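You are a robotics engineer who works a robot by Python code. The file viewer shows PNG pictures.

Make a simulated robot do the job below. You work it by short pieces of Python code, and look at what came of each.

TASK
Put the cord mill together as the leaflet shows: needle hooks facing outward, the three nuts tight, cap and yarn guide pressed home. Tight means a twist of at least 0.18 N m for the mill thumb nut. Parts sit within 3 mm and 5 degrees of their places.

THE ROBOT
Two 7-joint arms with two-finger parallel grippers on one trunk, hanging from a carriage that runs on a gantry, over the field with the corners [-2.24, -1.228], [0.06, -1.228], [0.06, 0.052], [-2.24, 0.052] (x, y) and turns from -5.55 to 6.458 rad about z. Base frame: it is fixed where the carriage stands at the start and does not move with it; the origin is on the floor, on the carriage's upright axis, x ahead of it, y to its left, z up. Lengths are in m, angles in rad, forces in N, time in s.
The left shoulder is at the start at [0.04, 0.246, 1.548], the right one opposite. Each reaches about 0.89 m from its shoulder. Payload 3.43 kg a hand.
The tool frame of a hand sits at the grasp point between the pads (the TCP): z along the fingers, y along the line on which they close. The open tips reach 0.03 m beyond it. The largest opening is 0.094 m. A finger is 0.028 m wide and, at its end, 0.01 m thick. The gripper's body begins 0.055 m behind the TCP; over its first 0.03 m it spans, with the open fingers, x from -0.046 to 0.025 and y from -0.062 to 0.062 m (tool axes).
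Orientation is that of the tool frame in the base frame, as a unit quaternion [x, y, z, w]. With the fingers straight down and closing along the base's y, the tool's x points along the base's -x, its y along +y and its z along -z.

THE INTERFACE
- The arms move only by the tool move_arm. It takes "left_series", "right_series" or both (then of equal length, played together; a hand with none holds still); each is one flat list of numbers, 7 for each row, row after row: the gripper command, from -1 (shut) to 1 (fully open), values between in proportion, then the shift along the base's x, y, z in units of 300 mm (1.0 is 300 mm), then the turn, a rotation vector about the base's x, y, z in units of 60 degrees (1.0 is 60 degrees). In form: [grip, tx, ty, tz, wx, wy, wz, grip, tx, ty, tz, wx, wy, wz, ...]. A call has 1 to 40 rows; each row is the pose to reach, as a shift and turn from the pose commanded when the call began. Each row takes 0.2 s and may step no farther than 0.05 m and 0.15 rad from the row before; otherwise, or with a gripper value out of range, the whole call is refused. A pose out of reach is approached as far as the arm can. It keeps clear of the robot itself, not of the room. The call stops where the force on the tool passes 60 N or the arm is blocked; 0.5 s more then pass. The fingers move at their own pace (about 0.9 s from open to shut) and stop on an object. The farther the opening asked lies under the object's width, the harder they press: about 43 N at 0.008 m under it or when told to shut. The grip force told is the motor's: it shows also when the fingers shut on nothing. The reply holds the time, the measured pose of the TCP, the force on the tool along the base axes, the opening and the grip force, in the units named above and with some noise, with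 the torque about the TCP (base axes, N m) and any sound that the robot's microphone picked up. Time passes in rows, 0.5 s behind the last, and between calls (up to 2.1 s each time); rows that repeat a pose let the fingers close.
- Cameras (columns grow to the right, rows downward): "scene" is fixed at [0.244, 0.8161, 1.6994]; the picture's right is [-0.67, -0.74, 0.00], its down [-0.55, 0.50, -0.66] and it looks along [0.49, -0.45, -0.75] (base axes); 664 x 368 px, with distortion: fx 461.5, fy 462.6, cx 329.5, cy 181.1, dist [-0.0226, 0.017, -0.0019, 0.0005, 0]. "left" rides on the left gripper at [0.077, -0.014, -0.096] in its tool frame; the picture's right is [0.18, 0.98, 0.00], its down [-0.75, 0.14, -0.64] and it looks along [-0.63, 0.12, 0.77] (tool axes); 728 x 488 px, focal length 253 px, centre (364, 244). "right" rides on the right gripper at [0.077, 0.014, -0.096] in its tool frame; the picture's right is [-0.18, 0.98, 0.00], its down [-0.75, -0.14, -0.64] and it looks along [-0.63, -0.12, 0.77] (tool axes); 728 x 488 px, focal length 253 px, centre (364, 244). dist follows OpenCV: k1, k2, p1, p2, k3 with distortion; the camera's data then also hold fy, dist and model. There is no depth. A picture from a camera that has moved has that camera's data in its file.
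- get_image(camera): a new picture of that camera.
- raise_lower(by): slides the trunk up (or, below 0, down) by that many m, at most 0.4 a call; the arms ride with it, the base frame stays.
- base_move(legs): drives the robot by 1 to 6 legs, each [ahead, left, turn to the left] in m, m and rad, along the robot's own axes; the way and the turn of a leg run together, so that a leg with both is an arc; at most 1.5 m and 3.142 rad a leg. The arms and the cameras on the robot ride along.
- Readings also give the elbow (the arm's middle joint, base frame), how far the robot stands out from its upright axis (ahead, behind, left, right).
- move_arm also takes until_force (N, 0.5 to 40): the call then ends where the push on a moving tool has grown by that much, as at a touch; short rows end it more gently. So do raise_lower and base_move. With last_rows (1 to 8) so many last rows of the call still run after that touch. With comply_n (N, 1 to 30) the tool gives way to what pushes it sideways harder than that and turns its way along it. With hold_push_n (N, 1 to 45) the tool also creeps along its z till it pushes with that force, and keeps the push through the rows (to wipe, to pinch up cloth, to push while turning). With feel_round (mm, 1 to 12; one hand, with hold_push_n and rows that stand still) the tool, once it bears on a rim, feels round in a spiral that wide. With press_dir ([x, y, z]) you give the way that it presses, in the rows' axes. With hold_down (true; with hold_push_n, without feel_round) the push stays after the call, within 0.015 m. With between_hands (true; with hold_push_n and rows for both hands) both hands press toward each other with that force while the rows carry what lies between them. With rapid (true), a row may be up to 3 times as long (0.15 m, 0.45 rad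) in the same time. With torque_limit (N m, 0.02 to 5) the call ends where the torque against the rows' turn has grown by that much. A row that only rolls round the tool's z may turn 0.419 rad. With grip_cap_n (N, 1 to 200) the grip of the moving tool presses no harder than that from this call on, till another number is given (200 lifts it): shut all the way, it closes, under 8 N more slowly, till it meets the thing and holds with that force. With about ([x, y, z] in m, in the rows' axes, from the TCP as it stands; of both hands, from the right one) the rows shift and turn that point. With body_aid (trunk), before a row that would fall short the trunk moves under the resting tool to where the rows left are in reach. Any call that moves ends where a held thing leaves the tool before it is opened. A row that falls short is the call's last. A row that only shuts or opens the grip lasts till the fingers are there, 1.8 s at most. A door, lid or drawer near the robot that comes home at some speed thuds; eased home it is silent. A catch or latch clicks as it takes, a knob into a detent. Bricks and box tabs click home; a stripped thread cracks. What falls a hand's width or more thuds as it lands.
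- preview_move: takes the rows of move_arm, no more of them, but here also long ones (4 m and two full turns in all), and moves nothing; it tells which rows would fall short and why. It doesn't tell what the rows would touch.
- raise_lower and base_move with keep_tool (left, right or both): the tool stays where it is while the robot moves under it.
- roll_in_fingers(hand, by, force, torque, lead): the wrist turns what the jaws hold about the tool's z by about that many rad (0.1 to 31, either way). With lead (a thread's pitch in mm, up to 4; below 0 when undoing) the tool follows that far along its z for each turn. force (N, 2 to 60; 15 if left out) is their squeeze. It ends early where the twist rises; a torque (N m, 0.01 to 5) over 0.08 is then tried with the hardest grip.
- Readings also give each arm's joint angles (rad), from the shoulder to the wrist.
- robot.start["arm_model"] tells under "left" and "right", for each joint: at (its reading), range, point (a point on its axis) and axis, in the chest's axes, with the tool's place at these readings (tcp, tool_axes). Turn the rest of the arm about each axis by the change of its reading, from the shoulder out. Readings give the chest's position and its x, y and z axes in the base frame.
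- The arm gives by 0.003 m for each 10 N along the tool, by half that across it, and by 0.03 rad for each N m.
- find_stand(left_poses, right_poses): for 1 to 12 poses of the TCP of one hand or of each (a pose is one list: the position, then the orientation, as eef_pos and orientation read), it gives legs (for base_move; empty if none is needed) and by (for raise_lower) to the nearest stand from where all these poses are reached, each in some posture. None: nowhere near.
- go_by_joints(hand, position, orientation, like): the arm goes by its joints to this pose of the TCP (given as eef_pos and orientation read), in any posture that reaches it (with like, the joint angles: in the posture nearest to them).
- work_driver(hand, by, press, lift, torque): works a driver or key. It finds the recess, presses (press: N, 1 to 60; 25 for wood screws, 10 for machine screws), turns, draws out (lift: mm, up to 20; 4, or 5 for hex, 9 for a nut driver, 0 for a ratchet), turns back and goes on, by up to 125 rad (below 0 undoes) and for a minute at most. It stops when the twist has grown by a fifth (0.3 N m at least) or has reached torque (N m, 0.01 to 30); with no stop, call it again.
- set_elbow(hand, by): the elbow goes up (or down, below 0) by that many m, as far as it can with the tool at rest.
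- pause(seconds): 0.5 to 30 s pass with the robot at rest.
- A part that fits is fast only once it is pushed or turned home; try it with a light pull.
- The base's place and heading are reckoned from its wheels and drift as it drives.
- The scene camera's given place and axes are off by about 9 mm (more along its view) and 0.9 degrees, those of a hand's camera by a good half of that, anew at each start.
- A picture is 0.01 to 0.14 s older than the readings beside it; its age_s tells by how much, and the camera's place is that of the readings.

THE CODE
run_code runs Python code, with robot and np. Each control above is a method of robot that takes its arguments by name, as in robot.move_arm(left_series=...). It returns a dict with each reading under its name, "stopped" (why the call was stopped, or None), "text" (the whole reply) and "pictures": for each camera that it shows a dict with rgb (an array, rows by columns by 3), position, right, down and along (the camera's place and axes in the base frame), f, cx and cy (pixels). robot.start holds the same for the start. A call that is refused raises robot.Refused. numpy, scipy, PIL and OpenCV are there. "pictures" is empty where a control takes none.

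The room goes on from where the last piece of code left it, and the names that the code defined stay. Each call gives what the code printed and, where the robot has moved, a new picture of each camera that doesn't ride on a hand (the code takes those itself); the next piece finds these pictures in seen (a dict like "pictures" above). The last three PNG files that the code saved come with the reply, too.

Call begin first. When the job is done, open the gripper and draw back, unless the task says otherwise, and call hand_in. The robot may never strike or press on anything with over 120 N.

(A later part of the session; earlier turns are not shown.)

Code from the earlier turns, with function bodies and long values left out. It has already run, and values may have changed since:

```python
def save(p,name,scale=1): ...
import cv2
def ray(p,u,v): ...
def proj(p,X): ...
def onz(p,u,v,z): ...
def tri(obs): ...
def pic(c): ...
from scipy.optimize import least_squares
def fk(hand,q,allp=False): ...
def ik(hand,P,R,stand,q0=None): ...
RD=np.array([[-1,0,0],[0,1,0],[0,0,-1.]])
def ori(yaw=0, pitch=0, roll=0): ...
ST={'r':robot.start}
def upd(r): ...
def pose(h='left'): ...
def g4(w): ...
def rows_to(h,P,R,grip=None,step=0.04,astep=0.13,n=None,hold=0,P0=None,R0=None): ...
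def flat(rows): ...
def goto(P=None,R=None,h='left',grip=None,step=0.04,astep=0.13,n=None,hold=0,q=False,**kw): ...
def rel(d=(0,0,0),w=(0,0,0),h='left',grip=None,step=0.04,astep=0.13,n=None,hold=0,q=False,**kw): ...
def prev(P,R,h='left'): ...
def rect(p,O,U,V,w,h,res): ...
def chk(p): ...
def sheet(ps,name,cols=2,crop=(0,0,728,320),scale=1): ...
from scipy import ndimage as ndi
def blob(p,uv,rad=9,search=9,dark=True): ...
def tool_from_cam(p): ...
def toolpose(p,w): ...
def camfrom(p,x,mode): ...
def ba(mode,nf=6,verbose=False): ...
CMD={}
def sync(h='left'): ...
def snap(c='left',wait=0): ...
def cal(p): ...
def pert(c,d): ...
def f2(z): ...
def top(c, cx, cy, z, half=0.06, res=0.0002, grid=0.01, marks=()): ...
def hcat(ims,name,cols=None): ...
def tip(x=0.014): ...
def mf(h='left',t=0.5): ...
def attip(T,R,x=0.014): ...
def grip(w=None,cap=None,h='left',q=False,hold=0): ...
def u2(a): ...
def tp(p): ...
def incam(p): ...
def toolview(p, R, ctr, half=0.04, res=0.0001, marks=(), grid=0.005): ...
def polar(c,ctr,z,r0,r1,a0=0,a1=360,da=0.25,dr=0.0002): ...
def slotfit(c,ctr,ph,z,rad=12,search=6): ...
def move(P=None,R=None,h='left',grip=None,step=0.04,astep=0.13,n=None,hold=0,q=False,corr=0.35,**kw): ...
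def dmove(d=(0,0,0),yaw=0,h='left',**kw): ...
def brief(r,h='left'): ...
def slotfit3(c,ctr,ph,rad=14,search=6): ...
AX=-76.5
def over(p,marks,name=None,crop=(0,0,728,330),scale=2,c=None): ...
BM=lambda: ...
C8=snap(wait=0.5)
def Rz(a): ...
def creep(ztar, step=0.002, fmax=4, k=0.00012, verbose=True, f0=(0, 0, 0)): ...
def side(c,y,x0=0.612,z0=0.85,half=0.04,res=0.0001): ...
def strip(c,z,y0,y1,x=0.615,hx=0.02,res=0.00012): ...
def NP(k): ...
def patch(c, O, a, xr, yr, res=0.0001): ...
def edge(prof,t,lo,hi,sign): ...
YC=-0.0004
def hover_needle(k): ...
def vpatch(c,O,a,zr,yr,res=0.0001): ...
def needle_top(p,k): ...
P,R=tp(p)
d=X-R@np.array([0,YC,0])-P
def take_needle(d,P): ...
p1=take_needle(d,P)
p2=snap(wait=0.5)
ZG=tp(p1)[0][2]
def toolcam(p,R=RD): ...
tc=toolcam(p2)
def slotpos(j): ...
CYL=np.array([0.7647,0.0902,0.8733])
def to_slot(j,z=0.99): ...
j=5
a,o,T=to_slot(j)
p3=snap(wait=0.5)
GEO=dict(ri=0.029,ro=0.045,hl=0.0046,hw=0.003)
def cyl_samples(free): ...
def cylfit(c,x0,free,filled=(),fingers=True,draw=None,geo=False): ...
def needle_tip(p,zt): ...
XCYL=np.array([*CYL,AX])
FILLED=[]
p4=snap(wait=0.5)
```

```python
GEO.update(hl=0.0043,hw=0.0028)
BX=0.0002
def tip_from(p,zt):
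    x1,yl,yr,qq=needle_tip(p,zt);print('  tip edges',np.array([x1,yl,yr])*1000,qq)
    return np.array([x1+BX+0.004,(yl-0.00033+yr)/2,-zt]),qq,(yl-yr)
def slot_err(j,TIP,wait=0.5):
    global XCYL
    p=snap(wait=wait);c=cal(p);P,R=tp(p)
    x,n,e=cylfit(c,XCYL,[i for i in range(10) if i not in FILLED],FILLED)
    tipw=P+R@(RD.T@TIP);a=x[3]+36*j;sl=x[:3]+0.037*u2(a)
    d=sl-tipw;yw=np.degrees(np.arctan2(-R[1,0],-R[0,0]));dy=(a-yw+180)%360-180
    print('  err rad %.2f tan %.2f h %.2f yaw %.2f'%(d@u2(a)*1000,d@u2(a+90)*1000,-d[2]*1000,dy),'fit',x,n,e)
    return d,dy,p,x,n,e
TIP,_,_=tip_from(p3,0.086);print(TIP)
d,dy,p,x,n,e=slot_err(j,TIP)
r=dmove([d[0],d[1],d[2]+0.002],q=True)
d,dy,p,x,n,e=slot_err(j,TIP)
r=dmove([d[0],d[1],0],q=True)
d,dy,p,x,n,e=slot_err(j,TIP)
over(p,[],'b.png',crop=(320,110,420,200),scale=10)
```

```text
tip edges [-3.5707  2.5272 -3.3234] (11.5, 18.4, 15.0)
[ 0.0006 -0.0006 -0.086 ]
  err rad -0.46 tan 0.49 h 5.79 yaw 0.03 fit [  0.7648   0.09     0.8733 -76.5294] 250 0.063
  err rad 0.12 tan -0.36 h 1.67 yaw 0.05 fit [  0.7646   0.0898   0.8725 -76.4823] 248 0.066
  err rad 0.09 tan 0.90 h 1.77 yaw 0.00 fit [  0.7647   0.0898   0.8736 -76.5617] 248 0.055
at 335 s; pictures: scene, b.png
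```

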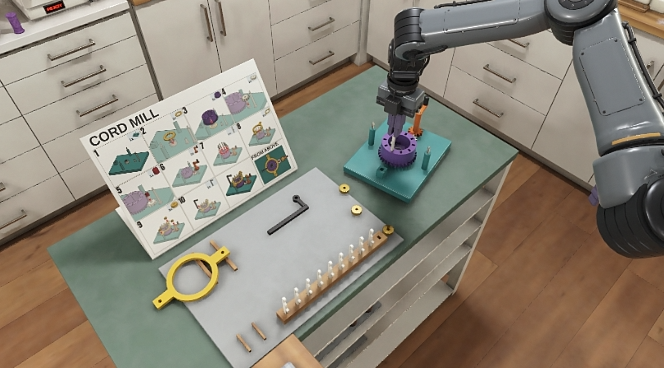

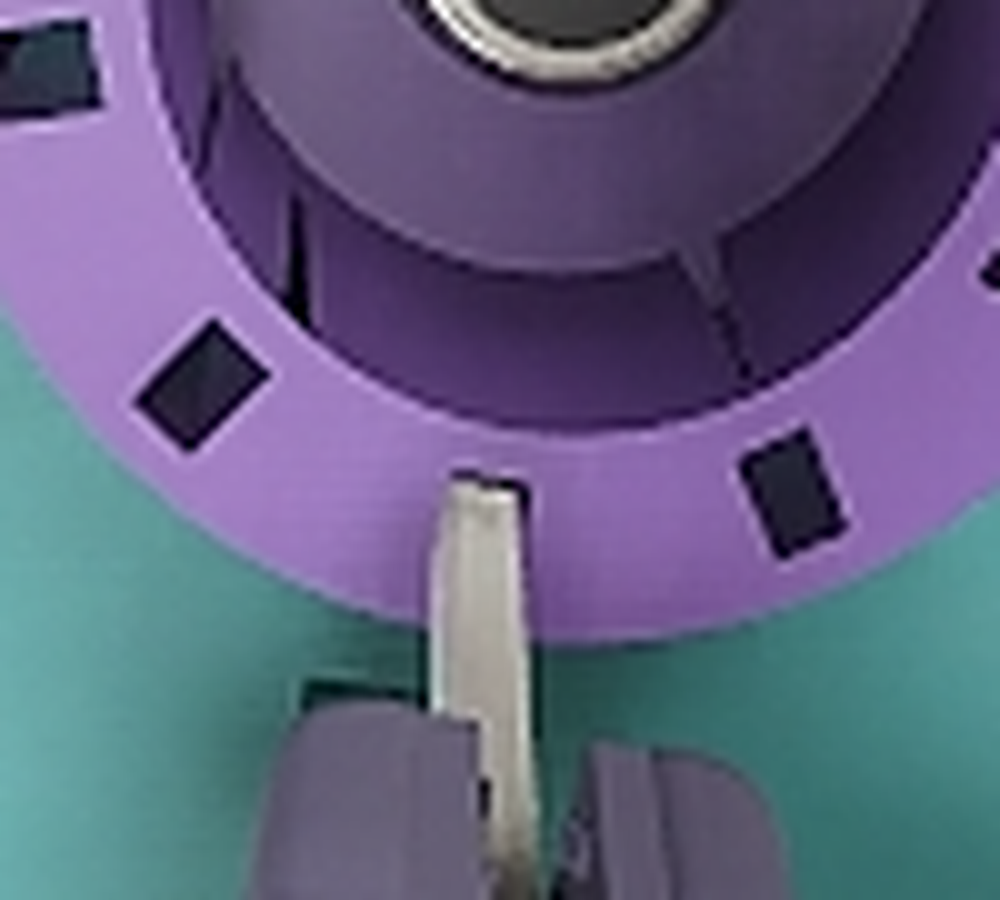

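```python
print('rest')
for i in range(3): d,dy,p,x,n,e=slot_err(j,TIP,wait=1.0)
print('zero moves')
for i in range(3):
    r=dmove([0,0,0],q=True);d,dy,p,x,n,e=slot_err(j,TIP)
print('corrections, gain 0.6')
for i in range(4):
    r=dmove([d[0]*.6,d[1]*.6,0],q=True);d,dy,p,x,n,e=slot_err(j,TIP)
```

```text
rest
  err rad 0.22 tan 0.92 h 1.88 yaw 0.05 fit [  0.7647   0.0898   0.8735 -76.5183] 247 0.065
  err rad 0.18 tan 0.92 h 1.87 yaw 0.04 fit [  0.7647   0.0898   0.8736 -76.5336] 247 0.06
  err rad 0.20 tan 0.91 h 1.88 yaw 0.04 fit [  0.7647   0.0898   0.8735 -76.528 ] 247 0.064
zero moves
  err rad 0.19 tan 0.93 h 1.89 yaw 0.04 fit [  0.7647   0.0898   0.8735 -76.528 ] 248 0.064
  err rad 0.19 tan 0.93 h 1.89 yaw 0.04 fit [  0.7647   0.0898   0.8735 -76.5295] 247 0.063
  err rad 0.19 tan 0.93 h 1.88 yaw 0.04 fit [  0.7647   0.0898   0.8735 -76.5284] 247 0.063
corrections, gain 0.6
  err rad 0.84 tan 0.08 h 1.86 yaw 0.04 fit [  0.7639   0.0903   0.8738 -76.4752] 247 0.066
  err rad 0.03 tan -0.45 h 1.87 yaw 0.05 fit [  0.7655   0.0904   0.873  -76.4923] 248 0.063
  err rad 0.60 tan 0.49 h 2.30 yaw 0.04 fit [  0.7647   0.0905   0.873  -76.4926] 246 0.065
  err rad -0.18 tan -0.04 h 2.35 yaw 0.05 fit [  0.7643   0.0908   0.8733 -76.5015] 247 0.062
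at 344 s; pictures: scene
```

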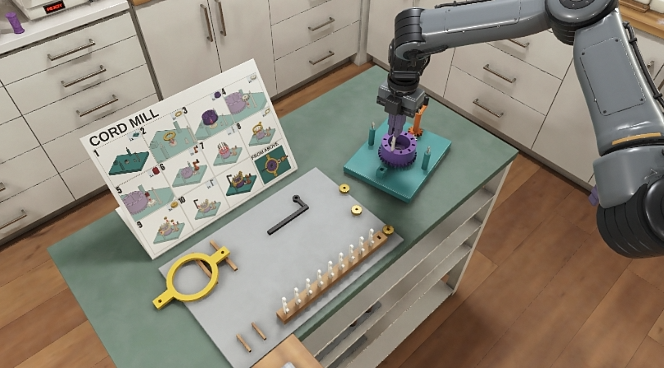

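```python
for i in range(4):
    r=dmove([0,0,0.004],q=True);r=dmove([0,0,-0.004],q=True,n=2);d,dy,p,x,n,e=slot_err(j,TIP)
print('stepping down')
r=dmove([0,0,0.008],q=True)
for i in range(4):
    r=dmove([0,0,-0.002],q=True);d,dy,p,x,n,e=slot_err(j,TIP);print(r['left_joint angles'],r['chest position'])
```

```text
err rad -0.23 tan -0.01 h 2.65 yaw 0.02 fit [  0.765    0.0905   0.8732 -76.5308] 247 0.056
  err rad -0.19 tan -0.01 h 2.84 yaw 0.03 fit [  0.7654   0.0898   0.8736 -76.5432] 247 0.06
  err rad -0.82 tan -0.40 h 2.38 yaw 0.02 fit [  0.7653   0.0901   0.8719 -76.5068] 250 0.067
  err rad -0.74 tan -0.25 h 2.06 yaw 0.04 fit [  0.7652   0.0905   0.8721 -76.4889] 249 0.053
stepping down
  err rad -1.10 tan -0.57 h 7.72 yaw 0.06 fit [  0.765    0.0905   0.8732 -76.4783] 253 0.061
[2.058, -0.08, 2.206, 1.489, 1.014, 0.534, -0.564] [0.0592, 0.0492, 1.1952]
  err rad -1.14 tan -0.61 h 5.66 yaw 0.00 fit [  0.7653   0.0892   0.8735 -76.5091] 252 0.066
[2.053, -0.079, 2.206, 1.487, 1.012, 0.531, -0.564] [0.0592, 0.0492, 1.1952]
  err rad -1.20 tan -0.54 h 4.08 yaw 0.01 fit [  0.7652   0.0911   0.8725 -76.524 ] 252 0.065
[2.051, -0.079, 2.208, 1.487, 1.011, 0.527, -0.564] [0.0592, 0.0492, 1.1952]
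  err rad -1.23 tan -0.53 h 1.96 yaw 0.05 fit [  0.7646   0.0901   0.8726 -76.5112] 251 0.053
[2.046, -0.079, 2.208, 1.487, 1.009, 0.524, -0.565] [0.0592, 0.0492, 1.1952]
at 356 s; pictures: scene
```

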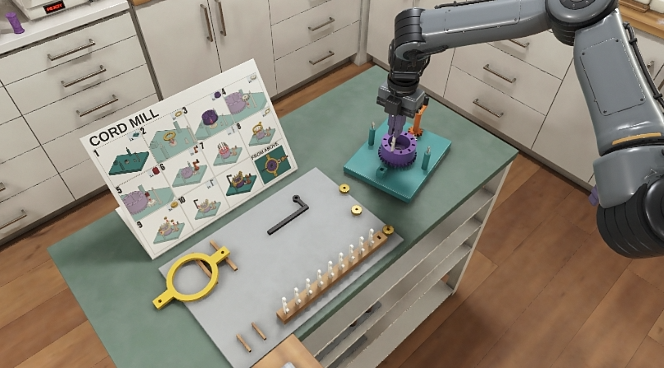

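```python
def servo(j,TIP,tol=0.0002,maxit=25):
    for it in range(maxit):
        d,dy,p,x,n,e=slot_err(j,TIP);h=-d[2];a=x[3]+36*j
        if n<60 or e>0.2 or np.linalg.norm(d[:2])>0.004 or abs(dy)>6: print('  bad fit');return None
        er,et=d@u2(a),d@u2(a+90)
        yw=dy if abs(dy)>0.6 else 0
        if h>0.0035:
            dmove([d[0]*.8,d[1]*.8,-min(max(0.002,(h-0.002)/2.5),h-0.0018)],yaw=yw,q=True)
        elif max(abs(er),abs(et))<tol and not yw: return d,p,x
        elif h<0.0011: dmove([d[0]*.5,d[1]*.5,0.009],q=True);dmove([0,0,-0.002],q=True)
        else: dmove([d[0]*.6,d[1]*.6,-0.0003],yaw=yw,q=True)
    return None
r=dmove([d[0]*.8,d[1]*.8,0.013],q=True);r=dmove([0,0,-0.003],q=True)
res=servo(j,TIP)
if res:
    d,p,x=res
    r=dmove([0,0,d[2]-0.002],step=0.001,hold=2);print(r['left_mean force'])
    d,dy,p,x,n,e=slot_err(j,TIP);over(p,[],'b.png',crop=(320,110,420,200),scale=10)
```

```text
err rad -0.37 tan -0.57 h 12.05 yaw 0.05 fit [  0.7642   0.0906   0.8728 -76.5453] 254 0.06
  err rad -0.06 tan 0.80 h 8.08 yaw 0.02 fit [  0.7655   0.0897   0.8729 -76.467 ] 252 0.063
  err rad 0.52 tan -0.06 h 6.05 yaw 0.00 fit [  0.7644   0.0902   0.8729 -76.4898] 249 0.059
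  err rad 0.49 tan -0.02 h 4.03 yaw 0.05 fit [  0.7653   0.0905   0.8729 -76.4436] 248 0.065
  err rad -0.33 tan -0.59 h 2.02 yaw 0.02 fit [  0.7646   0.0896   0.8728 -76.5634] 247 0.063
  err rad -0.32 tan -0.56 h 2.05 yaw 0.02 fit [  0.7646   0.0895   0.8729 -76.5626] 247 0.065
  err rad 0.45 tan -0.01 h 0.98 yaw 0.01 fit [  0.7646   0.0906   0.8733 -76.4993] 247 0.056
  err rad 0.14 tan 0.54 h 8.36 yaw 0.06 fit [  0.7642   0.0899   0.8727 -76.4882] 251 0.066
  err rad 0.46 tan 0.14 h 5.68 yaw 0.03 fit [  0.7639   0.0901   0.8733 -76.4743] 248 0.07
  err rad -0.36 tan -0.49 h 3.66 yaw 0.00 fit [  0.7649   0.0897   0.8731 -76.5551] 248 0.065
  err rad 0.41 tan 0.12 h 2.05 yaw 0.02 fit [  0.7649   0.0901   0.8727 -76.5229] 246 0.066
  err rad 0.00 tan -0.20 h 1.47 yaw 0.03 fit [  0.7646   0.0903   0.8723 -76.5129] 248 0.065
left P [0.7564 0.1244 0.9572] ypr [103.4   0.3   0.1] F [-0.4, 0.2, -0.6] T [-0.01, 0.01, 0.0] gap 0.0045 gf 26.2 
[-0.26, 0.16, -0.05]
  err rad -0.26 tan 0.12 h -1.96 yaw 0.04 fit [  0.7653   0.0895   0.8725 -76.5336] 247 0.061
at 371 s; pictures: scene, b.png
```

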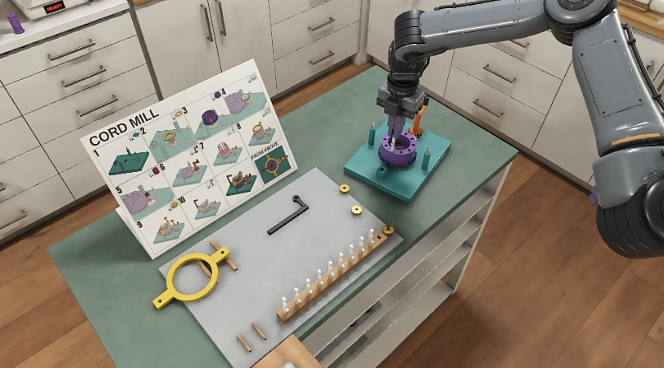

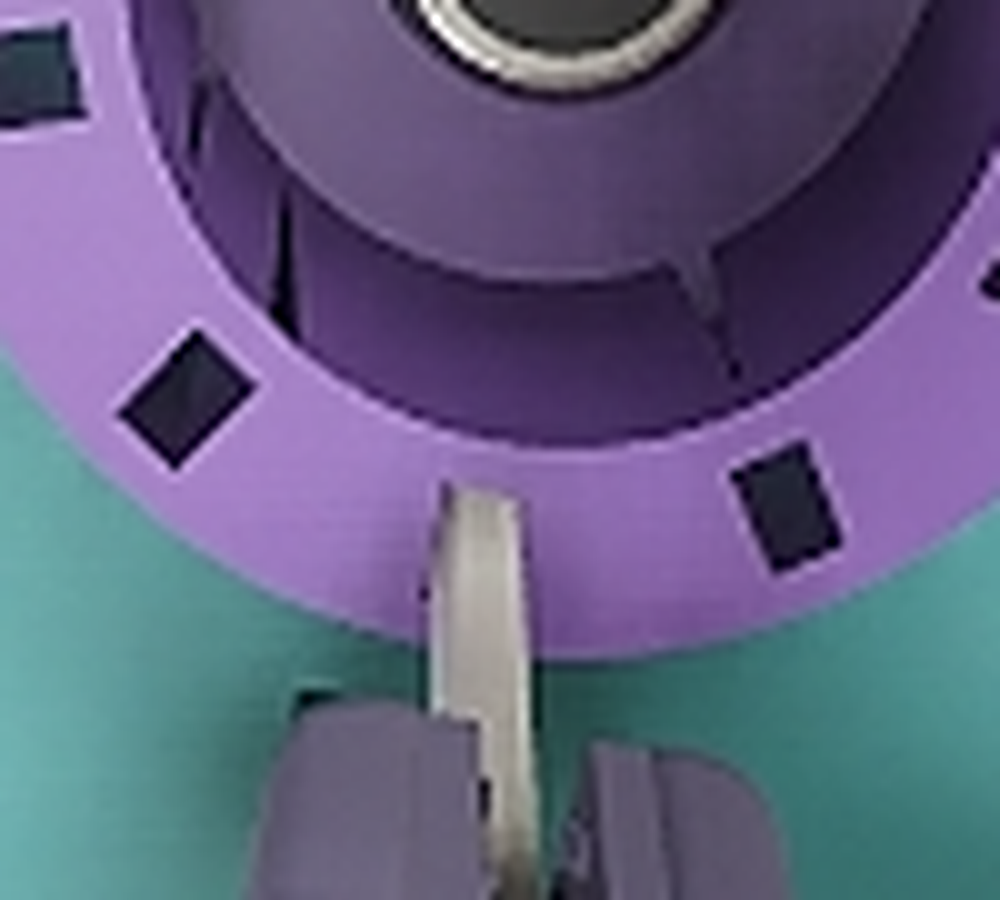

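```python
ok,F=creep(0.935,step=0.003,fmax=3)
if ok: ok,F=creep(0.926,step=0.001,fmax=1.5)
d,dy,p,x,n,e=slot_err(j,TIP);over(p,[],'b.png',crop=(300,110,440,230),scale=7)
```

```text
z 0.9546 [ 0.3 -0.2 -0.1] [-0.01, -0.01, 0.01] 
  z 0.9511 [ 0.4  0.3 -0.3] [-0.04, 0.03, 0.0] 
  z 0.9482 [-0.3 -0.   0.2] [-0.02, 0.03, 0.04] 
  z 0.9451 [ 0.1 -0.3 -0. ] [-0.02, 0.04, 0.01] 
  z 0.9433 [-0.2 -0.2 -0.3] [0.03, 0.0, 0.01] 
  z 0.9394 [0.1 0.1 0.4] [-0.04, -0.02, -0.03] 
  z 0.9360 [-0.2 -0.2 -0.1] [0.0, 0.0, -0.01] 
  z 0.9358 [-0.4 -0.  -0.3] [0.01, -0.01, 0.03] 
  z 0.9331 [ 0.5 -0.1  0.3] [-0.01, -0.04, 0.02] 
  z 0.9332 [-0.2 -0.  -0.2] [-0.03, 0.01, -0.02] 
  z 0.9315 [-0.5  0.  -0.3] [-0.01, -0.01, 0.01] 
  z 0.9316 [ 0.1 -0.2  1. ] [0.0, 0.01, -0.02] 
  z 0.9315 [-1.3  0.1  2.9] [-0.12, 0.01, -0.03] 
  err rad 0.05 tan 0.61 h -27.88 yaw -0.35 fit [  0.7647   0.0903   0.8734 -76.8864] 232 0.054
at 381 s; pictures: scene, b.png
```

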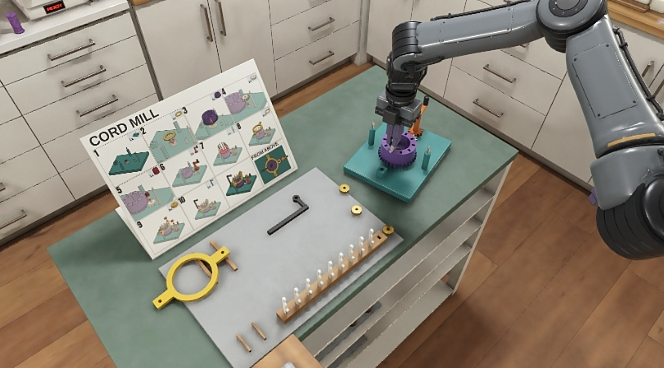

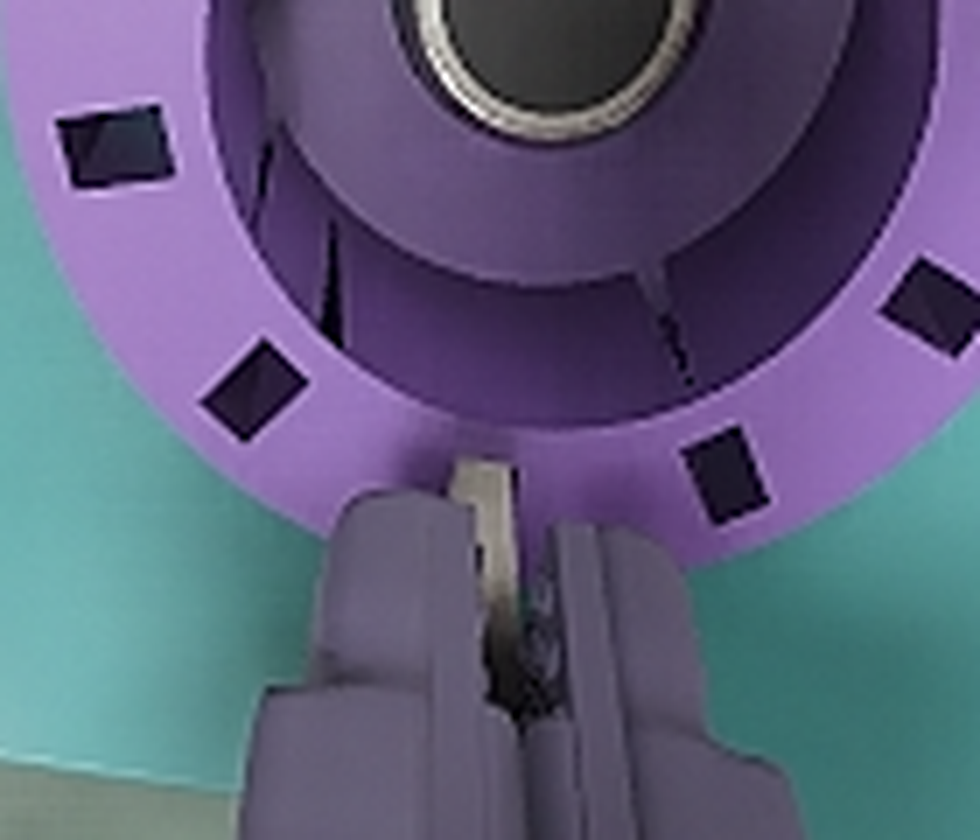

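```python
r=dmove([0,0,0.0008],q=True)
r=grip(0.0095,cap=200)
r=dmove([0,0,0.025],step=0.005,until_force=3)
FILLED=[5]
r=move([0.765,0.12,0.985],ori(175,15),q=True,grip=g4(0.016))
k=snap(wait=0.5);over(k,[],'a.png',crop=(240,20,500,240),scale=4)
```

```text
left P [0.7565 0.1251 0.9313] ypr [103.5   0.4  -0.1] F [1.0, -0.4, -0.5] T [-0.02, 0.03, -0.02] gap 0.0101 gf 0.1 
left P [0.7574 0.127  0.9553] ypr [103.5   0.4  -0.1] F [0.0, -0.4, -0.2] T [-0.01, 0.05, 0.02] gap 0.0101 gf 0.0
at 387 s; pictures: scene, a.png
```

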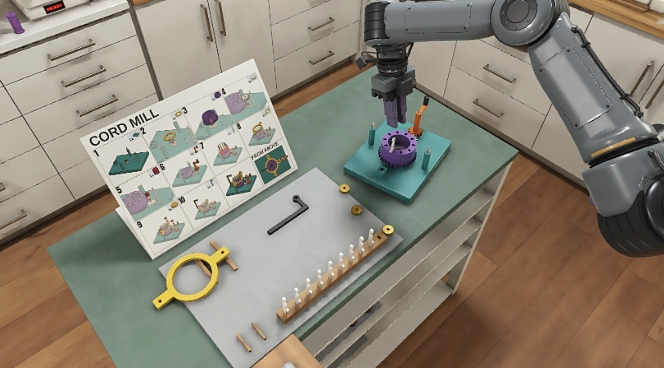

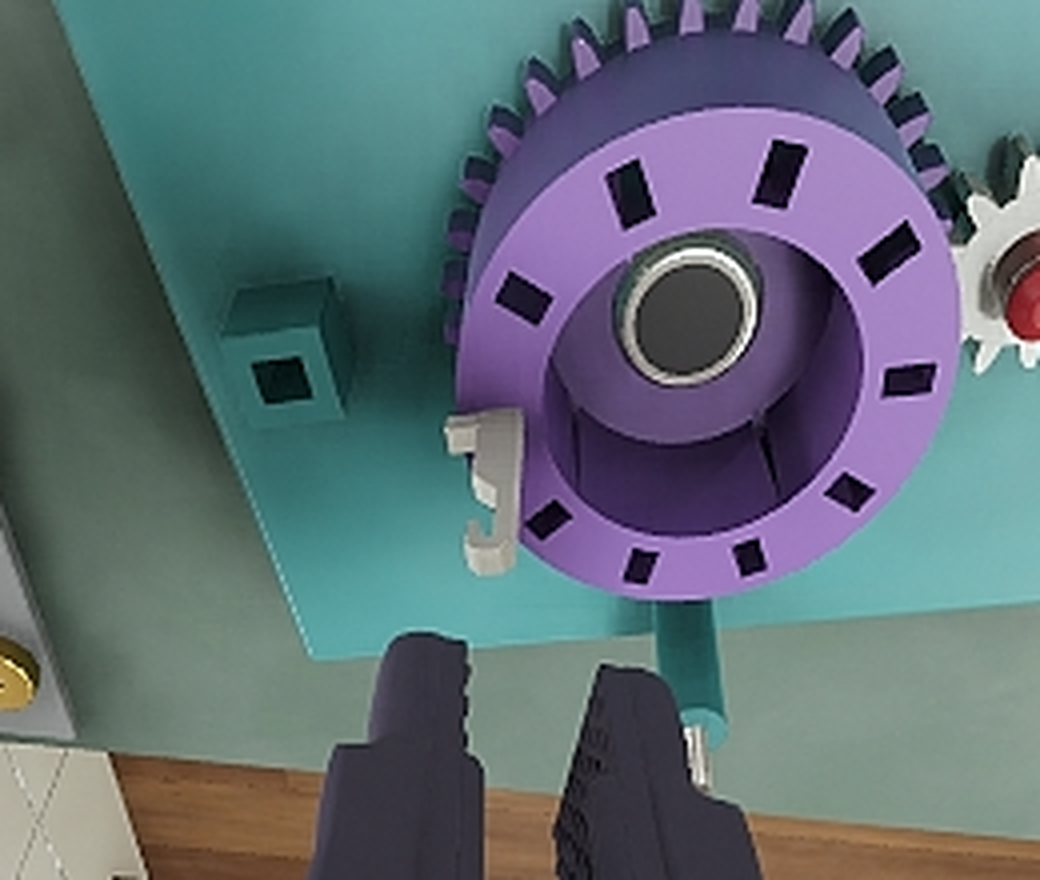

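```python
def cur_yaw():
    R=CMD['left'][1];y=np.degrees(np.arctan2(-R[1,0],-R[0,0]))
    q7=ST['r']['left_joint angles'][6];est=np.degrees(q7)+140
    return y+360*round((est-y)/360)
def travel(P,a,pitch=0,grip=None):
    y0=cur_yaw();P0=CMD['left'][0];P=np.array(P,float)
    if abs(a-y0)>150: move((P0+P)/2,ori((a+y0)/2,pitch/2),q=True,grip=grip)
    return move(P,ori(a,pitch),q=True,grip=grip)
def fetch(k):
    global o
    o=ori(180,0);T=NP(k)-o@np.array([0,YC,0])
    P0=CMD['left'][0]
    if P0[2]<0.97: move([P0[0],P0[1],0.975],None,q=True)
    travel([T[0],T[1],0.975],180,grip=g4(0.016))
    p,X,d,P,im=hover_needle(k)
    _,qual,_=needle_top(p,k)
    if np.linalg.norm(d[:2])>0.003 or min(qual[:2])<2 or not 5<qual[2]<7.5: print('needle not as expected');im.save('a.png');save(p,'left.png',2);return None
    p1=take_needle(d,P)
    if p1 is None or not 0.0035<ST['r']['left_finger_gap']<0.0055: print('take failed');return None
    return 0.086+(0.5*(tp(p1)[0][2]+0.8985)-0.8987)
def tip2(p,zt):
    x1,yl,yr,qq=needle_tip(p,zt);print('  tip edges',np.array([x1,yl,yr]).round(5)*1000,qq,'zt %.4f'%zt)
    y=yl-0.00305 if abs(yl-0.00247)<0.0006 else -0.00056
    return np.array([x1+BX+0.004,y,-zt]),qq[0]
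def quiet(fn,*a,**k):
    import io,contextlib
    b=io.StringIO()
    with contextlib.redirect_stdout(b): out=fn(*a,**k)
    L=b.getvalue().strip().split('\n');print('  (%d lines)'%len(L),L[-1][:150])
    for l in L[:-1]:
        if 'STOP' in l or 'heard' in l or 'reach' in l: print('  !!',l)
    return out
def put(j,zt):
    global XCYL
    a=XCYL[3]+36*j;T=XCYL[:3]+0.037*u2(a)-ori(a,0)@np.array([0,YC,0])
    P0=CMD['left'][0];move([P0[0],P0[1],1.018],None,q=True)
    r=travel([T[0],T[1],1.018],a)
    if 'out of reach' in r['text']: return False
    for attempt in range(6):
        r=move([T[0],T[1],0.8733+zt+0.018],ori(a,0),q=True,step=0.015,corr=0.2)
        if 'out of reach' in r['text']: return False
        dmove([0,0,-0.004],q=True)
        p=snap(wait=0.5);TIP,s=tip2(p,zt)
        if s<5 or abs(TIP[0])>0.003: print('tip not found');over(p,[],'b.png',crop=(320,110,420,200),scale=10);return False
        res=quiet(servo,j%10 if j<10 else j,TIP)
        if not res: over(snap(),[],'b.png',crop=(320,110,420,200),scale=10);return False
        d,p,x=res;XCYL=np.array([*(0.5*(x[:3]+XCYL[:3])),x[3]])
        r=dmove([0,0,d[2]-0.0022],step=0.001,hold=2,q=True);F=np.array(r['left_mean force'])
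        d,dy,p,x,n,e=slot_err(j,TIP);print('  try',attempt,'F',F)
        if F[2]<1.2 and d[2]>0.0011:
            ok,F=quiet(creep,CMD['left'][0][2]-0.003,step=0.0015,fmax=2)
            if ok: break
            d,dy,p,x,n,e=slot_err(j,TIP)
        if abs(d[2])<0.002: zt=zt-d[2]*0.7
        dmove([0,0,0.022],q=True)
    else: return False
    zs=CMD['left'][0][2]+0.0052-0.028
    ok,F=quiet(creep,zs+0.004,step=0.003,fmax=3)
    if ok: ok,F=quiet(creep,zs-0.005,step=0.001,fmax=1.5)
    d,dy,p,x,n,e=slot_err(j,TIP)
    if ok or not 0.0265<d[2]<0.030: print('not seated');over(p,[],'b.png',crop=(300,110,440,230),scale=7);return False
    XCYL[3]=x[3]
    dmove([0,0,0.0008],q=True);grip(0.0092,cap=200,q=True)
    r=dmove([0,0,0.025],step=0.005,until_force=3,q=True)
    if r['stopped']: return False
    FILLED.append(j%10);dmove([0,0,0.02],q=True)
    return True
zt=fetch(1)
if zt: print('done',put(4,zt))
k=snap(wait=0.5);over(k,[],'a.png',crop=(240,20,500,240),scale=4)
```

```text
needle 1 [0.6148 0.3466 0.8825] (4.7, 5.7, 6.26) d [-0.0317 -0.5604] z 0.9200702375178595
gripped gap 0.0044 F [ 0.31 -0.31  0.13] z 0.8985757907167887
  tip edges [-3.55  2.55 -3.11] (17.6, 17.1, 4.3) zt 0.0858
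  (24 lines)   err rad 0.19 tan 0.19 h 1.38 yaw -0.57 fit [  0.7643   0.0899   0.873  -76.9889] 233 0.071
  err rad -0.13 tan -0.20 h -2.76 yaw -0.18 fit [  0.765    0.0908   0.8732 -76.5964] 233 0.066
  try 0 F [-0.09 -0.05 -0.71]
  (2 lines)   z 0.9535 [-0.4  0.3  0.3] [-0.03, 0.02, -0.04]
  (7 lines)   z 0.9343 [-0.1 -0.1  0.3] [0.01, -0.01, -0.01]
  (4 lines)   z 0.9298 [-0.6  0.1  2. ] [0.01, 0.02, -0.01]
  err rad -0.46 tan 0.08 h -28.45 yaw 0.15 fit [  0.7652   0.0903   0.8727 -76.2669] 218 0.051
done True
at 443 s; pictures: scene, a.png
```

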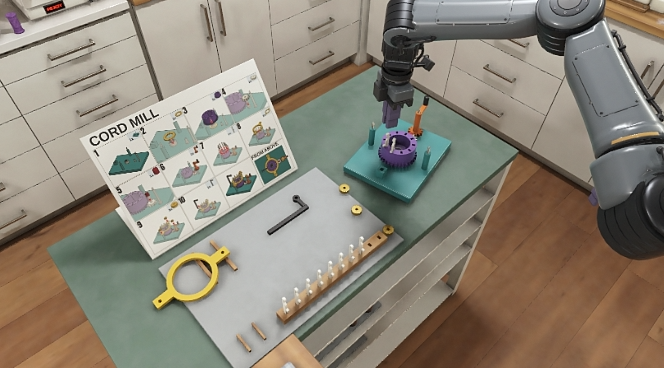

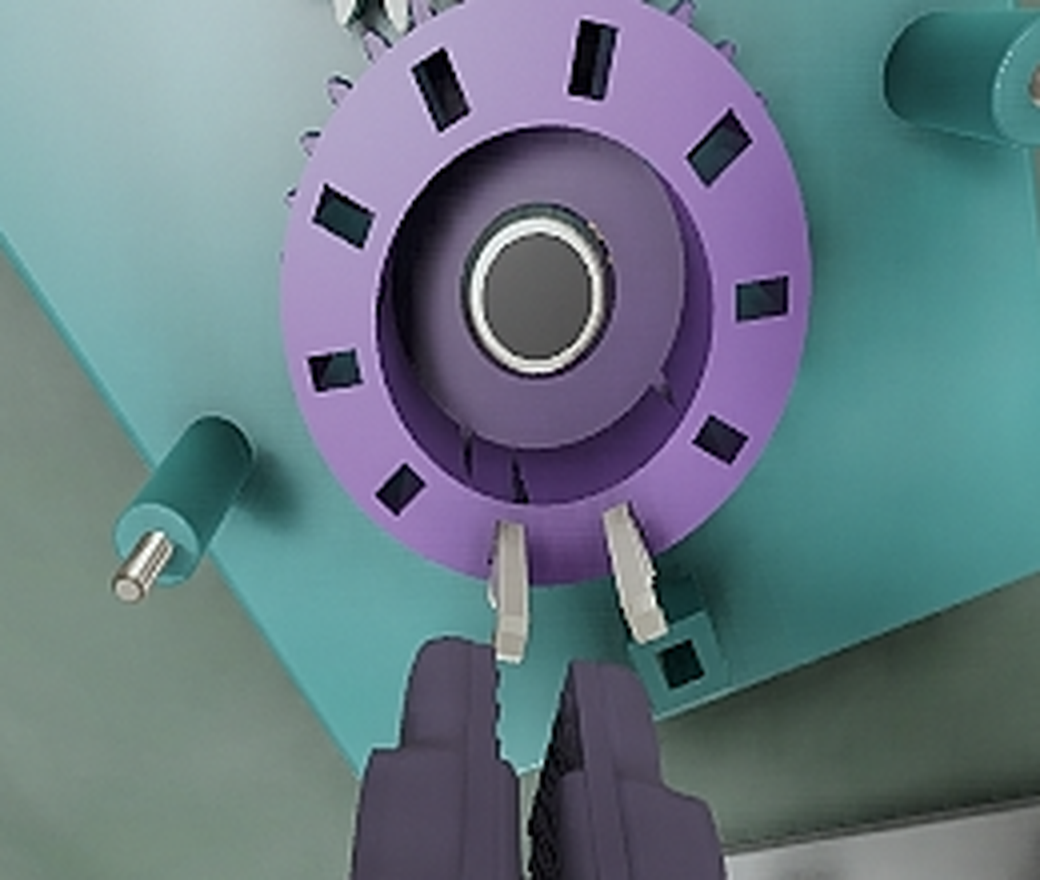

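```python
def servo(j,TIP,tol=0.00022,maxit=45):
    for it in range(maxit):
        d,dy,p,x,n,e=slot_err(j,TIP);h=-d[2];a=x[3]+36*j
        if n<60 or e>0.2 or np.linalg.norm(d[:2])>0.004 or abs(dy)>6: print('  bad fit');return None
        er,et=d@u2(a),d@u2(a+90);t=tol+0.00001*max(0,it-6)
        yw=dy if abs(dy)>0.8 else 0
        if h>0.0035:
            dmove([d[0]*.7,d[1]*.7,-min(max(0.002,(h-0.002)/2.5),h-0.0022)],yaw=yw,q=True)
        elif max(abs(er),abs(et))<t and not yw: return d,p,x
        elif h<0.0009: dmove([d[0]*.5,d[1]*.5,0.006],q=True);dmove([0,0,-0.002],q=True)
        else: dmove([d[0]*.5,d[1]*.5,-0.0002],yaw=yw,q=True)
    return None
def do(pairs):
    for k,j in pairs:
        zt=fetch(k)
        if not zt: return False
        ok=put(j,zt);print('== needle',k,'slot',j,ok,ST['r']['left_joint angles'])
        if not ok: return False
    k=snap(wait=0.5);over(k,[],'a.png',crop=(240,20,500,240),scale=4)
    return True
do([(2,3),(3,2)])
```

```text
needle 2 [0.6148 0.3779 0.8825] (4.4, 6.0, 6.18) d [-1.0007 -0.5529] z 0.9201791310413174
gripped gap 0.0039 F [ 0.54  0.79 -0.06] z 0.8995289067837393
  tip edges [-3.33  2.55 -3.2 ] (16.3, 9.7, 4.9) zt 0.0863
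  (19 lines)   err rad -0.33 tan 0.01 h 2.15 yaw 0.31 fit [  0.7646   0.0909   0.8734 -75.4016] 215 0.058
  err rad -0.48 tan 0.57 h -1.59 yaw 0.20 fit [  0.7646   0.0906   0.8727 -75.562 ] 215 0.054
  try 0 F [ 0.46  0.66 -0.11]
  (2 lines)   z 0.9544 [ 0.4  0.  -0.2] [0.01, -0.01, 0.02]
  (7 lines)   z 0.9359 [0.5 0.  0.3] [0.04, -0.01, -0.04]
  (5 lines)   z 0.9307 [-0.7 -0.3  2.1] [-0.01, 0.04, 0.01]
  err rad -0.62 tan 0.41 h -28.58 yaw -0.17 fit [  0.7647   0.0894   0.8733 -75.8835] 198 0.058
== needle 2 slot 3 True [1.941, -0.016, 2.1, 1.196, 1.215, 0.536, -1.58]
needle 3 [0.6149 0.4065 0.8825] (4.2, 5.9, 6.25) d [0.8345 0.2153] z 0.9190049309578912
gripped gap 0.0044 F [-0.25  0.06 -0.04] z 0.8993913064591468
  tip edges [-2.75  2.11 -3.33] (9.9, 3.8, 8.5) zt 0.0862
  (23 lines)   err rad 0.04 tan 0.02 h 1.32 yaw 0.31 fit [  0.7641   0.0902   0.873  -75.7697] 194 0.069
  err rad -0.32 tan 0.34 h -2.54 yaw 1.05 fit [  0.7644   0.09     0.8726 -75.0109] 189 0.06
  try 0 F [-0.1   0.29 -0.53]
  (2 lines)   z 0.9534 [-0.5 -0.4 -0.4] [0.02, 0.0, -0.03]
  (7 lines)   z 0.9369 [ 0.3 -0.5 -0.1] [0.01, -0.01, 0.0]
  (5 lines)   z 0.9311 [-1.   0.2  2. ] [-0.04, 0.07, -0.01]
  err rad -0.47 tan 0.72 h -28.03 yaw 1.55 fit [  0.7647   0.0909   0.8733 -74.5501] 176 0.058
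== needle 3 slot 2 True [1.927, -0.017, 2.115, 1.129, 1.232, 0.546, -2.143]
at 555 s; pictures: scene, a.png
```

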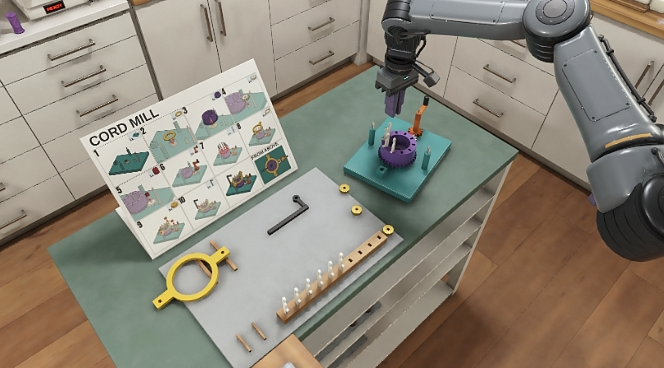

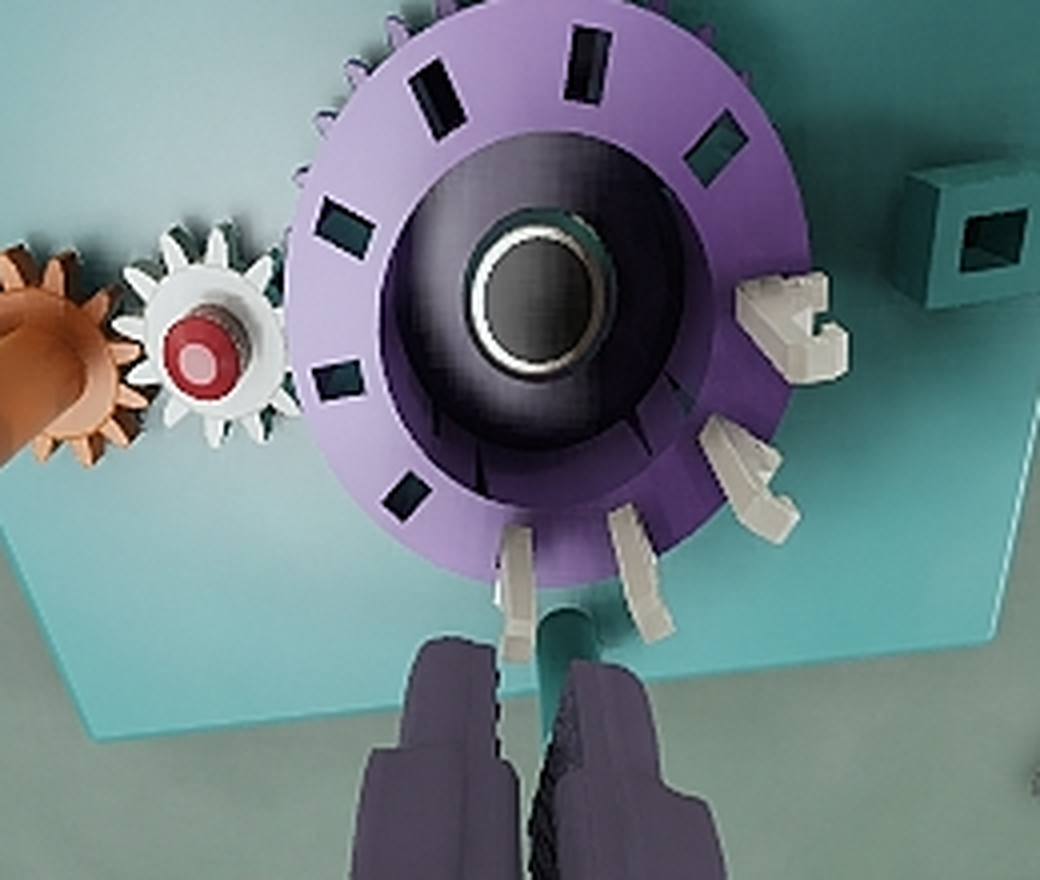

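```python
do([(4,1),(5,10)])
```

```text
needle 4 [0.6149 0.4367 0.8825] (4.6, 5.2, 4.87) d [-0.2695  0.7722] z 0.9207895112006663
needle not as expected
at 563 s; pictures: scene, a.png, left.png
```

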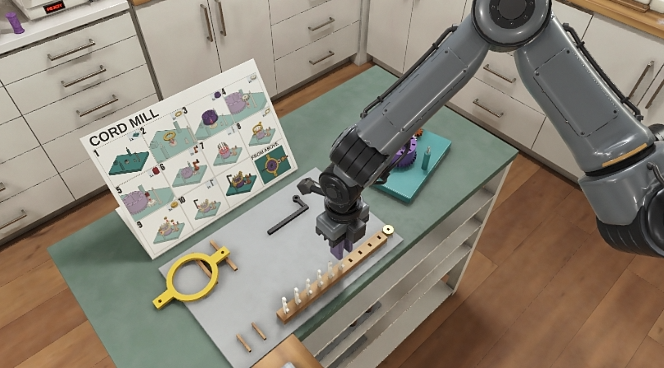

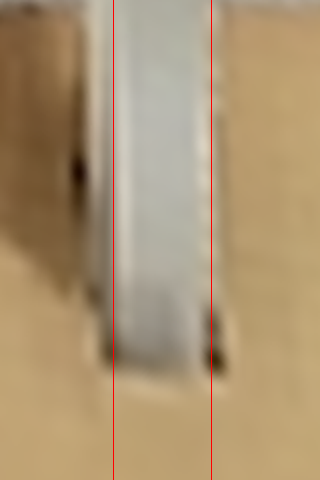

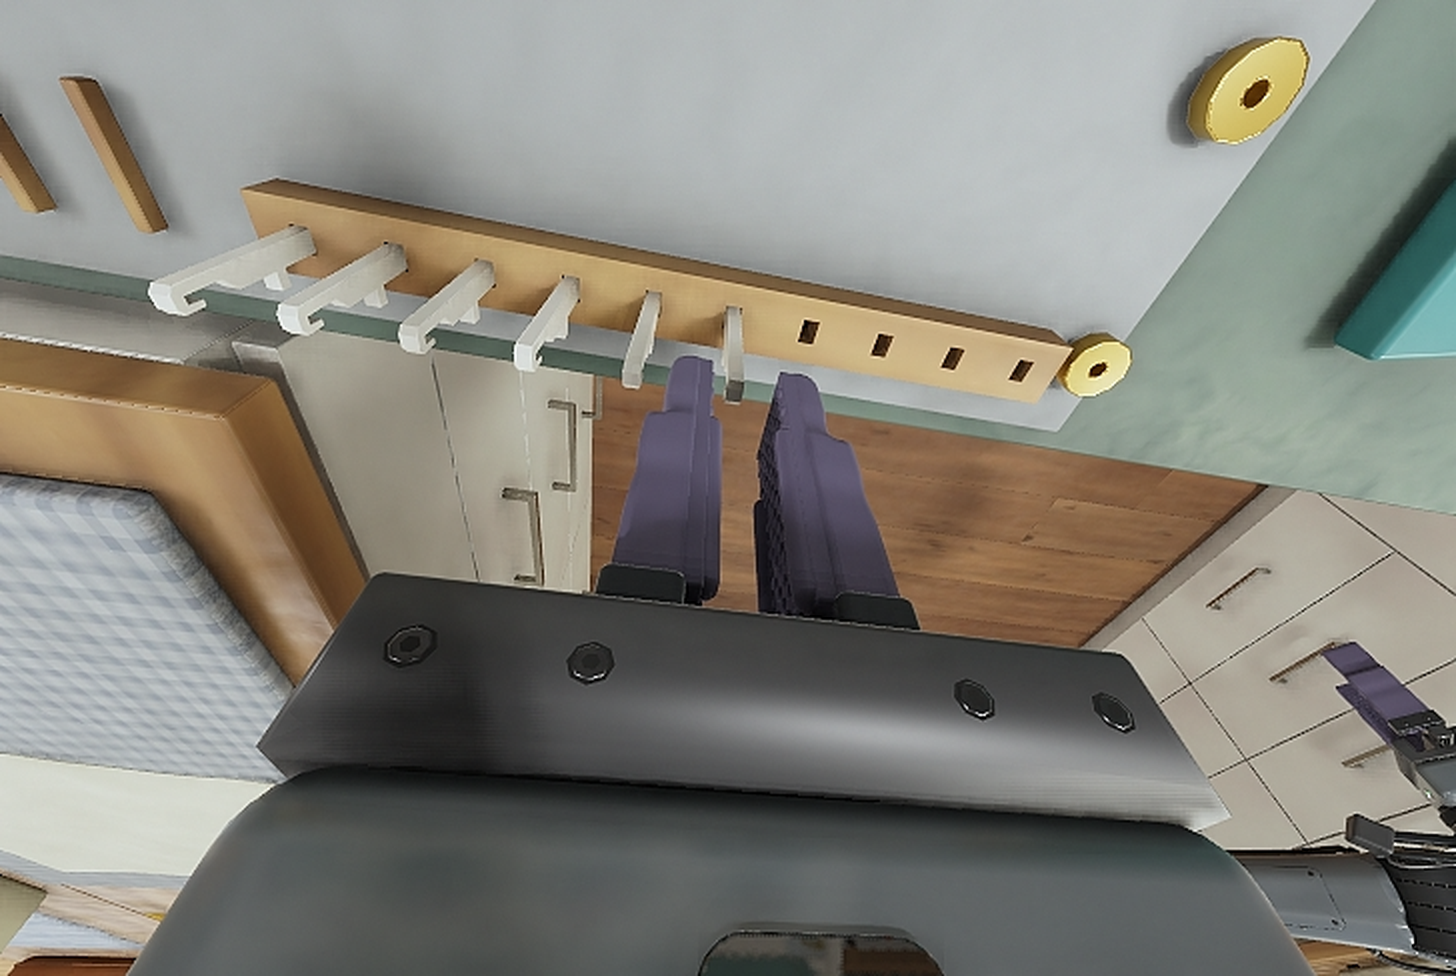

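```python
def fetch(k):
    global o
    o=ori(180,0);T=NP(k)-o@np.array([0,YC,0])
    P0=CMD['left'][0]
    if P0[2]<0.97: move([P0[0],P0[1],0.975],None,q=True)
    travel([T[0],T[1],0.975],180,grip=g4(0.016))
    p,X,d,P,im=hover_needle(k)
    _,qual,_=needle_top(p,k)
    if np.linalg.norm(d[:2])>0.003 or min(qual[:2])<2 or not 4.3<qual[2]<7.5: print('needle not as expected');im.save('a.png');save(p,'left.png',2);return None
    p1=take_needle(d,P)
    if p1 is None or not 0.0033<ST['r']['left_finger_gap']<0.0055: print('take failed');return None
    return 0.086+(0.5*(tp(p1)[0][2]+0.8985)-0.8987)
do([(4,1),(5,10)])
```

```text
needle 4 [0.6149 0.4373 0.8825] (4.8, 5.1, 6.09) d [ 0.7093 -0.1156] z 0.9205978310732252
gripped gap 0.0042 F [ 0.1  -0.08  0.02] z 0.8976369393238127
  tip edges [-1.88  2.12 -3.28] (12.8, 2.9, 7.1) zt 0.0854
  (14 lines)   err rad 0.22 tan -0.02 h 2.68 yaw 0.11 fit [  0.7648   0.0908   0.8732 -73.5186] 172 0.059
  err rad -0.48 tan 0.21 h -2.05 yaw 0.13 fit [  0.764    0.0906   0.8728 -73.6325] 171 0.074
  try 0 F [-0.35  0.14 -0.01]
  (2 lines)   z 0.9541 [-0.3 -0.1 -0.2] [0.01, 0.0, -0.01]
  (7 lines)   z 0.9335 [ 0.3  0.  -0.1] [0.01, -0.03, 0.02]
  (6 lines)   z 0.9295 [-0.7  0.2  2.5] [-0.01, 0.03, 0.0]
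  err rad -0.38 tan 0.17 h -29.13 yaw 1.08 fit [  0.7651   0.0908   0.8733 -72.5394] 157 0.068
== needle 4 slot 1 True [1.908, -0.066, 2.087, 1.134, 1.26, 0.51, -2.684]
needle 5 [0.6149 0.4664 0.8825] (4.4, 4.8, 6.43) d [0.2633 0.1444] z 0.9213438848074282
gripped gap 0.0043 F [ 0.33 -0.21  0.29] z 0.897564711689227
  tip edges [-3.37  1.95 -3.14] (18.2, 2.7, 14.6) zt 0.0853
  (5 lines)   err rad 0.03 tan 0.06 h 2.29 yaw -0.04 fit [  0.7646   0.0903   0.8723 -72.5523] 167 0.072
  err rad -0.06 tan 0.30 h -1.79 yaw 0.40 fit [  0.7645   0.0899   0.8723 -72.1603] 166 0.069
  try 0 F [-0.51 -0.85  0.66]
  (2 lines)   z 0.9543 [ 0.1 -1.3  0.5] [-0.08, 0.07, 0.0]
  (7 lines)   z 0.9334 [ 1.3 -1.8  0.4] [-0.08, -0.02, 0.01]
  (6 lines)   z 0.9299 [-0.8  0.7  2.3] [0.03, 0.03, -0.02]
  err rad -0.81 tan 0.45 h -28.99 yaw 1.00 fit [  0.7651   0.0901   0.8731 -71.5729] 145 0.058
== needle 5 slot 10 True [2.117, -0.024, 2.461, 1.339, 0.812, 0.714, 2.705]
at 656 s; pictures: scene, a.png
```

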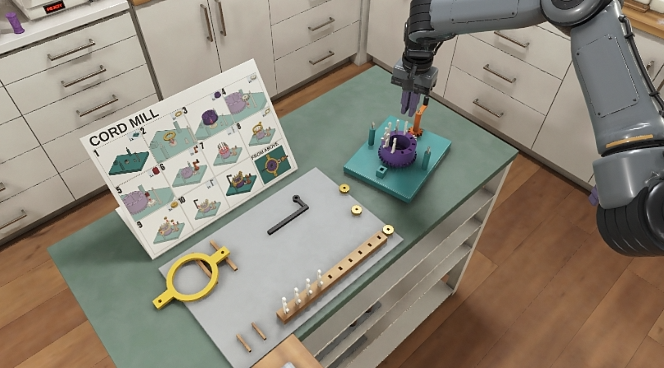

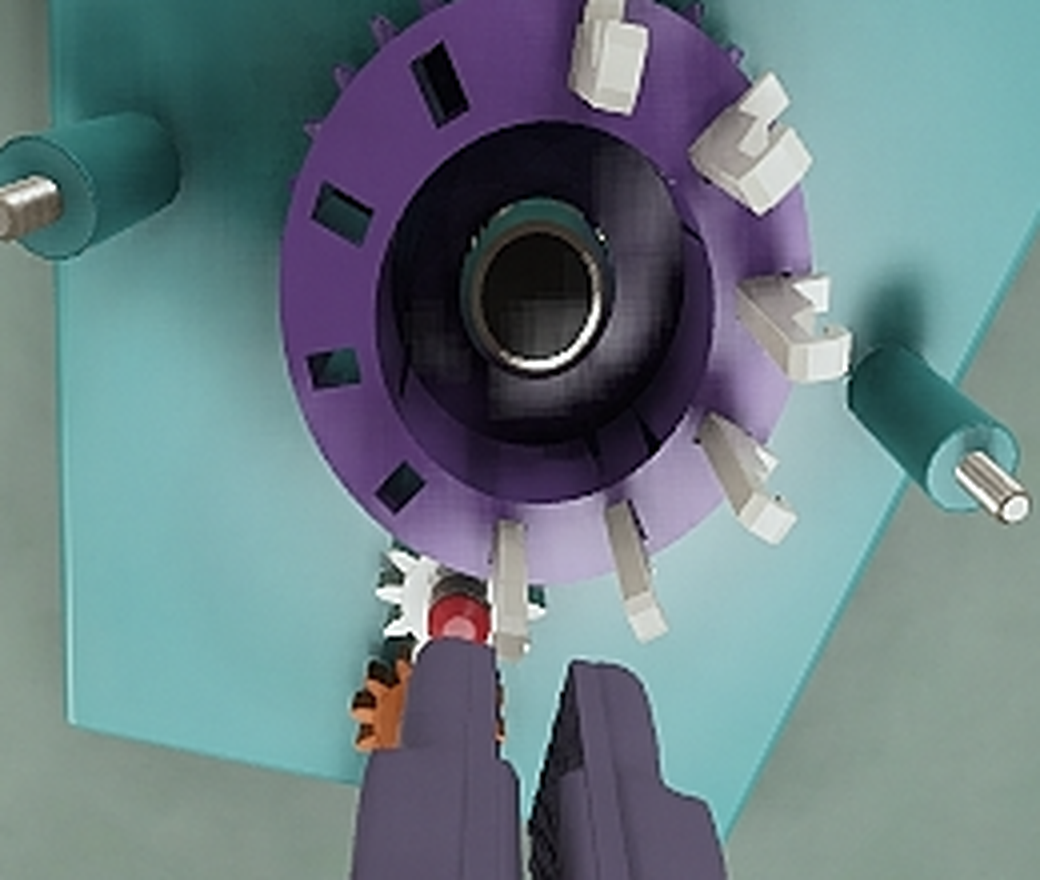

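```python
def tip2(p,zt):
    x1,yl,yr,qq=needle_tip(p,zt);print('  tip edges',np.array([x1,yl,yr]).round(5)*1000,qq,'zt %.4f'%zt)
    return np.array([x1+BX+0.004,-0.00025,-zt]),qq[0]
do([(6,9),(7,8),(8,7)])
```

```text
needle 6 [0.615  0.4971 0.8825] (4.3, 6.5, 6.18) d [-0.6164  0.8043] z 0.9192315409802839
gripped gap 0.0042 F [-0.26  0.05  0.08] z 0.8998257202745179
  tip edges [-4.22  2.5  -3.01] (14.0, 5.2, 6.3) zt 0.0865
  (16 lines)   err rad 0.11 tan -0.24 h 1.05 yaw -0.10 fit [  0.765    0.0901   0.8725 -71.4257] 149 0.072
  err rad -0.05 tan -0.27 h -2.11 yaw -0.10 fit [  0.7644   0.09     0.8729 -71.4104] 149 0.067
  try 0 F [-0.1   0.03  0.19]
  (2 lines)   z 0.9524 [0.2 0.3 0. ] [-0.01, -0.01, 0.0]
  (7 lines)   z 0.9332 [-0.  -0.3  0.1] [0.0, -0.05, -0.02]
  (5 lines)   z 0.9313 [-0.4 -0.5  2.2] [0.02, 0.02, 0.02]
  err rad -0.12 tan -0.42 h -28.31 yaw -0.08 fit [  0.7644   0.0892   0.8728 -71.4165] 136 0.053
== needle 6 slot 9 True [2.087, -0.141, 2.314, 1.421, 0.984, 0.599, 2.178]
needle 7 [0.615  0.5268 0.8825] (4.6, 5.7, 6.2) d [-1.2619  0.1234] z 0.9214302307468885
gripped gap 0.0044 F [ 0.06 -0.01  0.08] z 0.8985799815240336
  tip edges [-2.76  2.06 -3.2 ] (16.7, 6.3, 25.0) zt 0.0858
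  (15 lines)   err rad -0.04 tan 0.04 h 2.08 yaw -0.02 fit [  0.7637   0.0897   0.8724 -70.6465] 128 0.07
  err rad 0.25 tan 0.28 h -1.39 yaw -0.44 fit [  0.764    0.0901   0.8731 -71.0136] 129 0.066
  try 0 F [-0.47 -0.03  0.43]
  (2 lines)   z 0.9542 [-0.1 -0.3 -0.6] [0.01, 0.01, -0.01]
  (7 lines)   z 0.9350 [ 0.  -0.1 -0. ] [0.01, -0.01, 0.04]
  (5 lines)   z 0.9312 [-0.3 -0.2  1.9] [0.0, 0.0, -0.01]
  err rad 0.20 tan -0.01 h -28.00 yaw -0.32 fit [  0.7651   0.091    0.8736 -70.9034] 108 0.057
== needle 7 slot 8 True [2.08, -0.202, 2.238, 1.517, 1.037, 0.525, 1.538]
needle 8 [0.6151 0.5571 0.8825] (6.1, 8.3, 6.1) d [1.5336 0.9196] z 0.920311627341027
gripped gap 0.0041 F [-0.28 -0.03 -0.35] z 0.8986953220062275
  tip edges [-1.43  2.62 -3.01] (11.6, 3.2, 28.1) zt 0.0859
  (20 lines)   err rad 0.06 tan 0.31 h 1.17 yaw 0.03 fit [  0.764    0.0909   0.8729 -70.8401] 109 0.068
  err rad 0.17 tan -0.25 h -2.01 yaw 0.05 fit [  0.765    0.0898   0.8727 -70.8367] 104 0.054
  try 0 F [-0.39 -0.63 -0.02]
  (2 lines)   z 0.9537 [-1.   0.8  0. ] [0.02, 0.09, 0.0]
  (7 lines)   z 0.9346 [ 0.2 -0.   0.3] [0.02, 0.01, 0.0]
  (6 lines)   z 0.9314 [-0.3  0.   2.8] [0.0, -0.01, 0.01]
  err rad -0.03 tan 0.26 h -28.28 yaw 0.26 fit [  0.7642   0.0903   0.8737 -70.6501] 98 0.053
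== needle 8 slot 7 True [2.051, -0.211, 2.159, 1.552, 1.098, 0.48, 0.881]
at 802 s; pictures: scene, a.png
```

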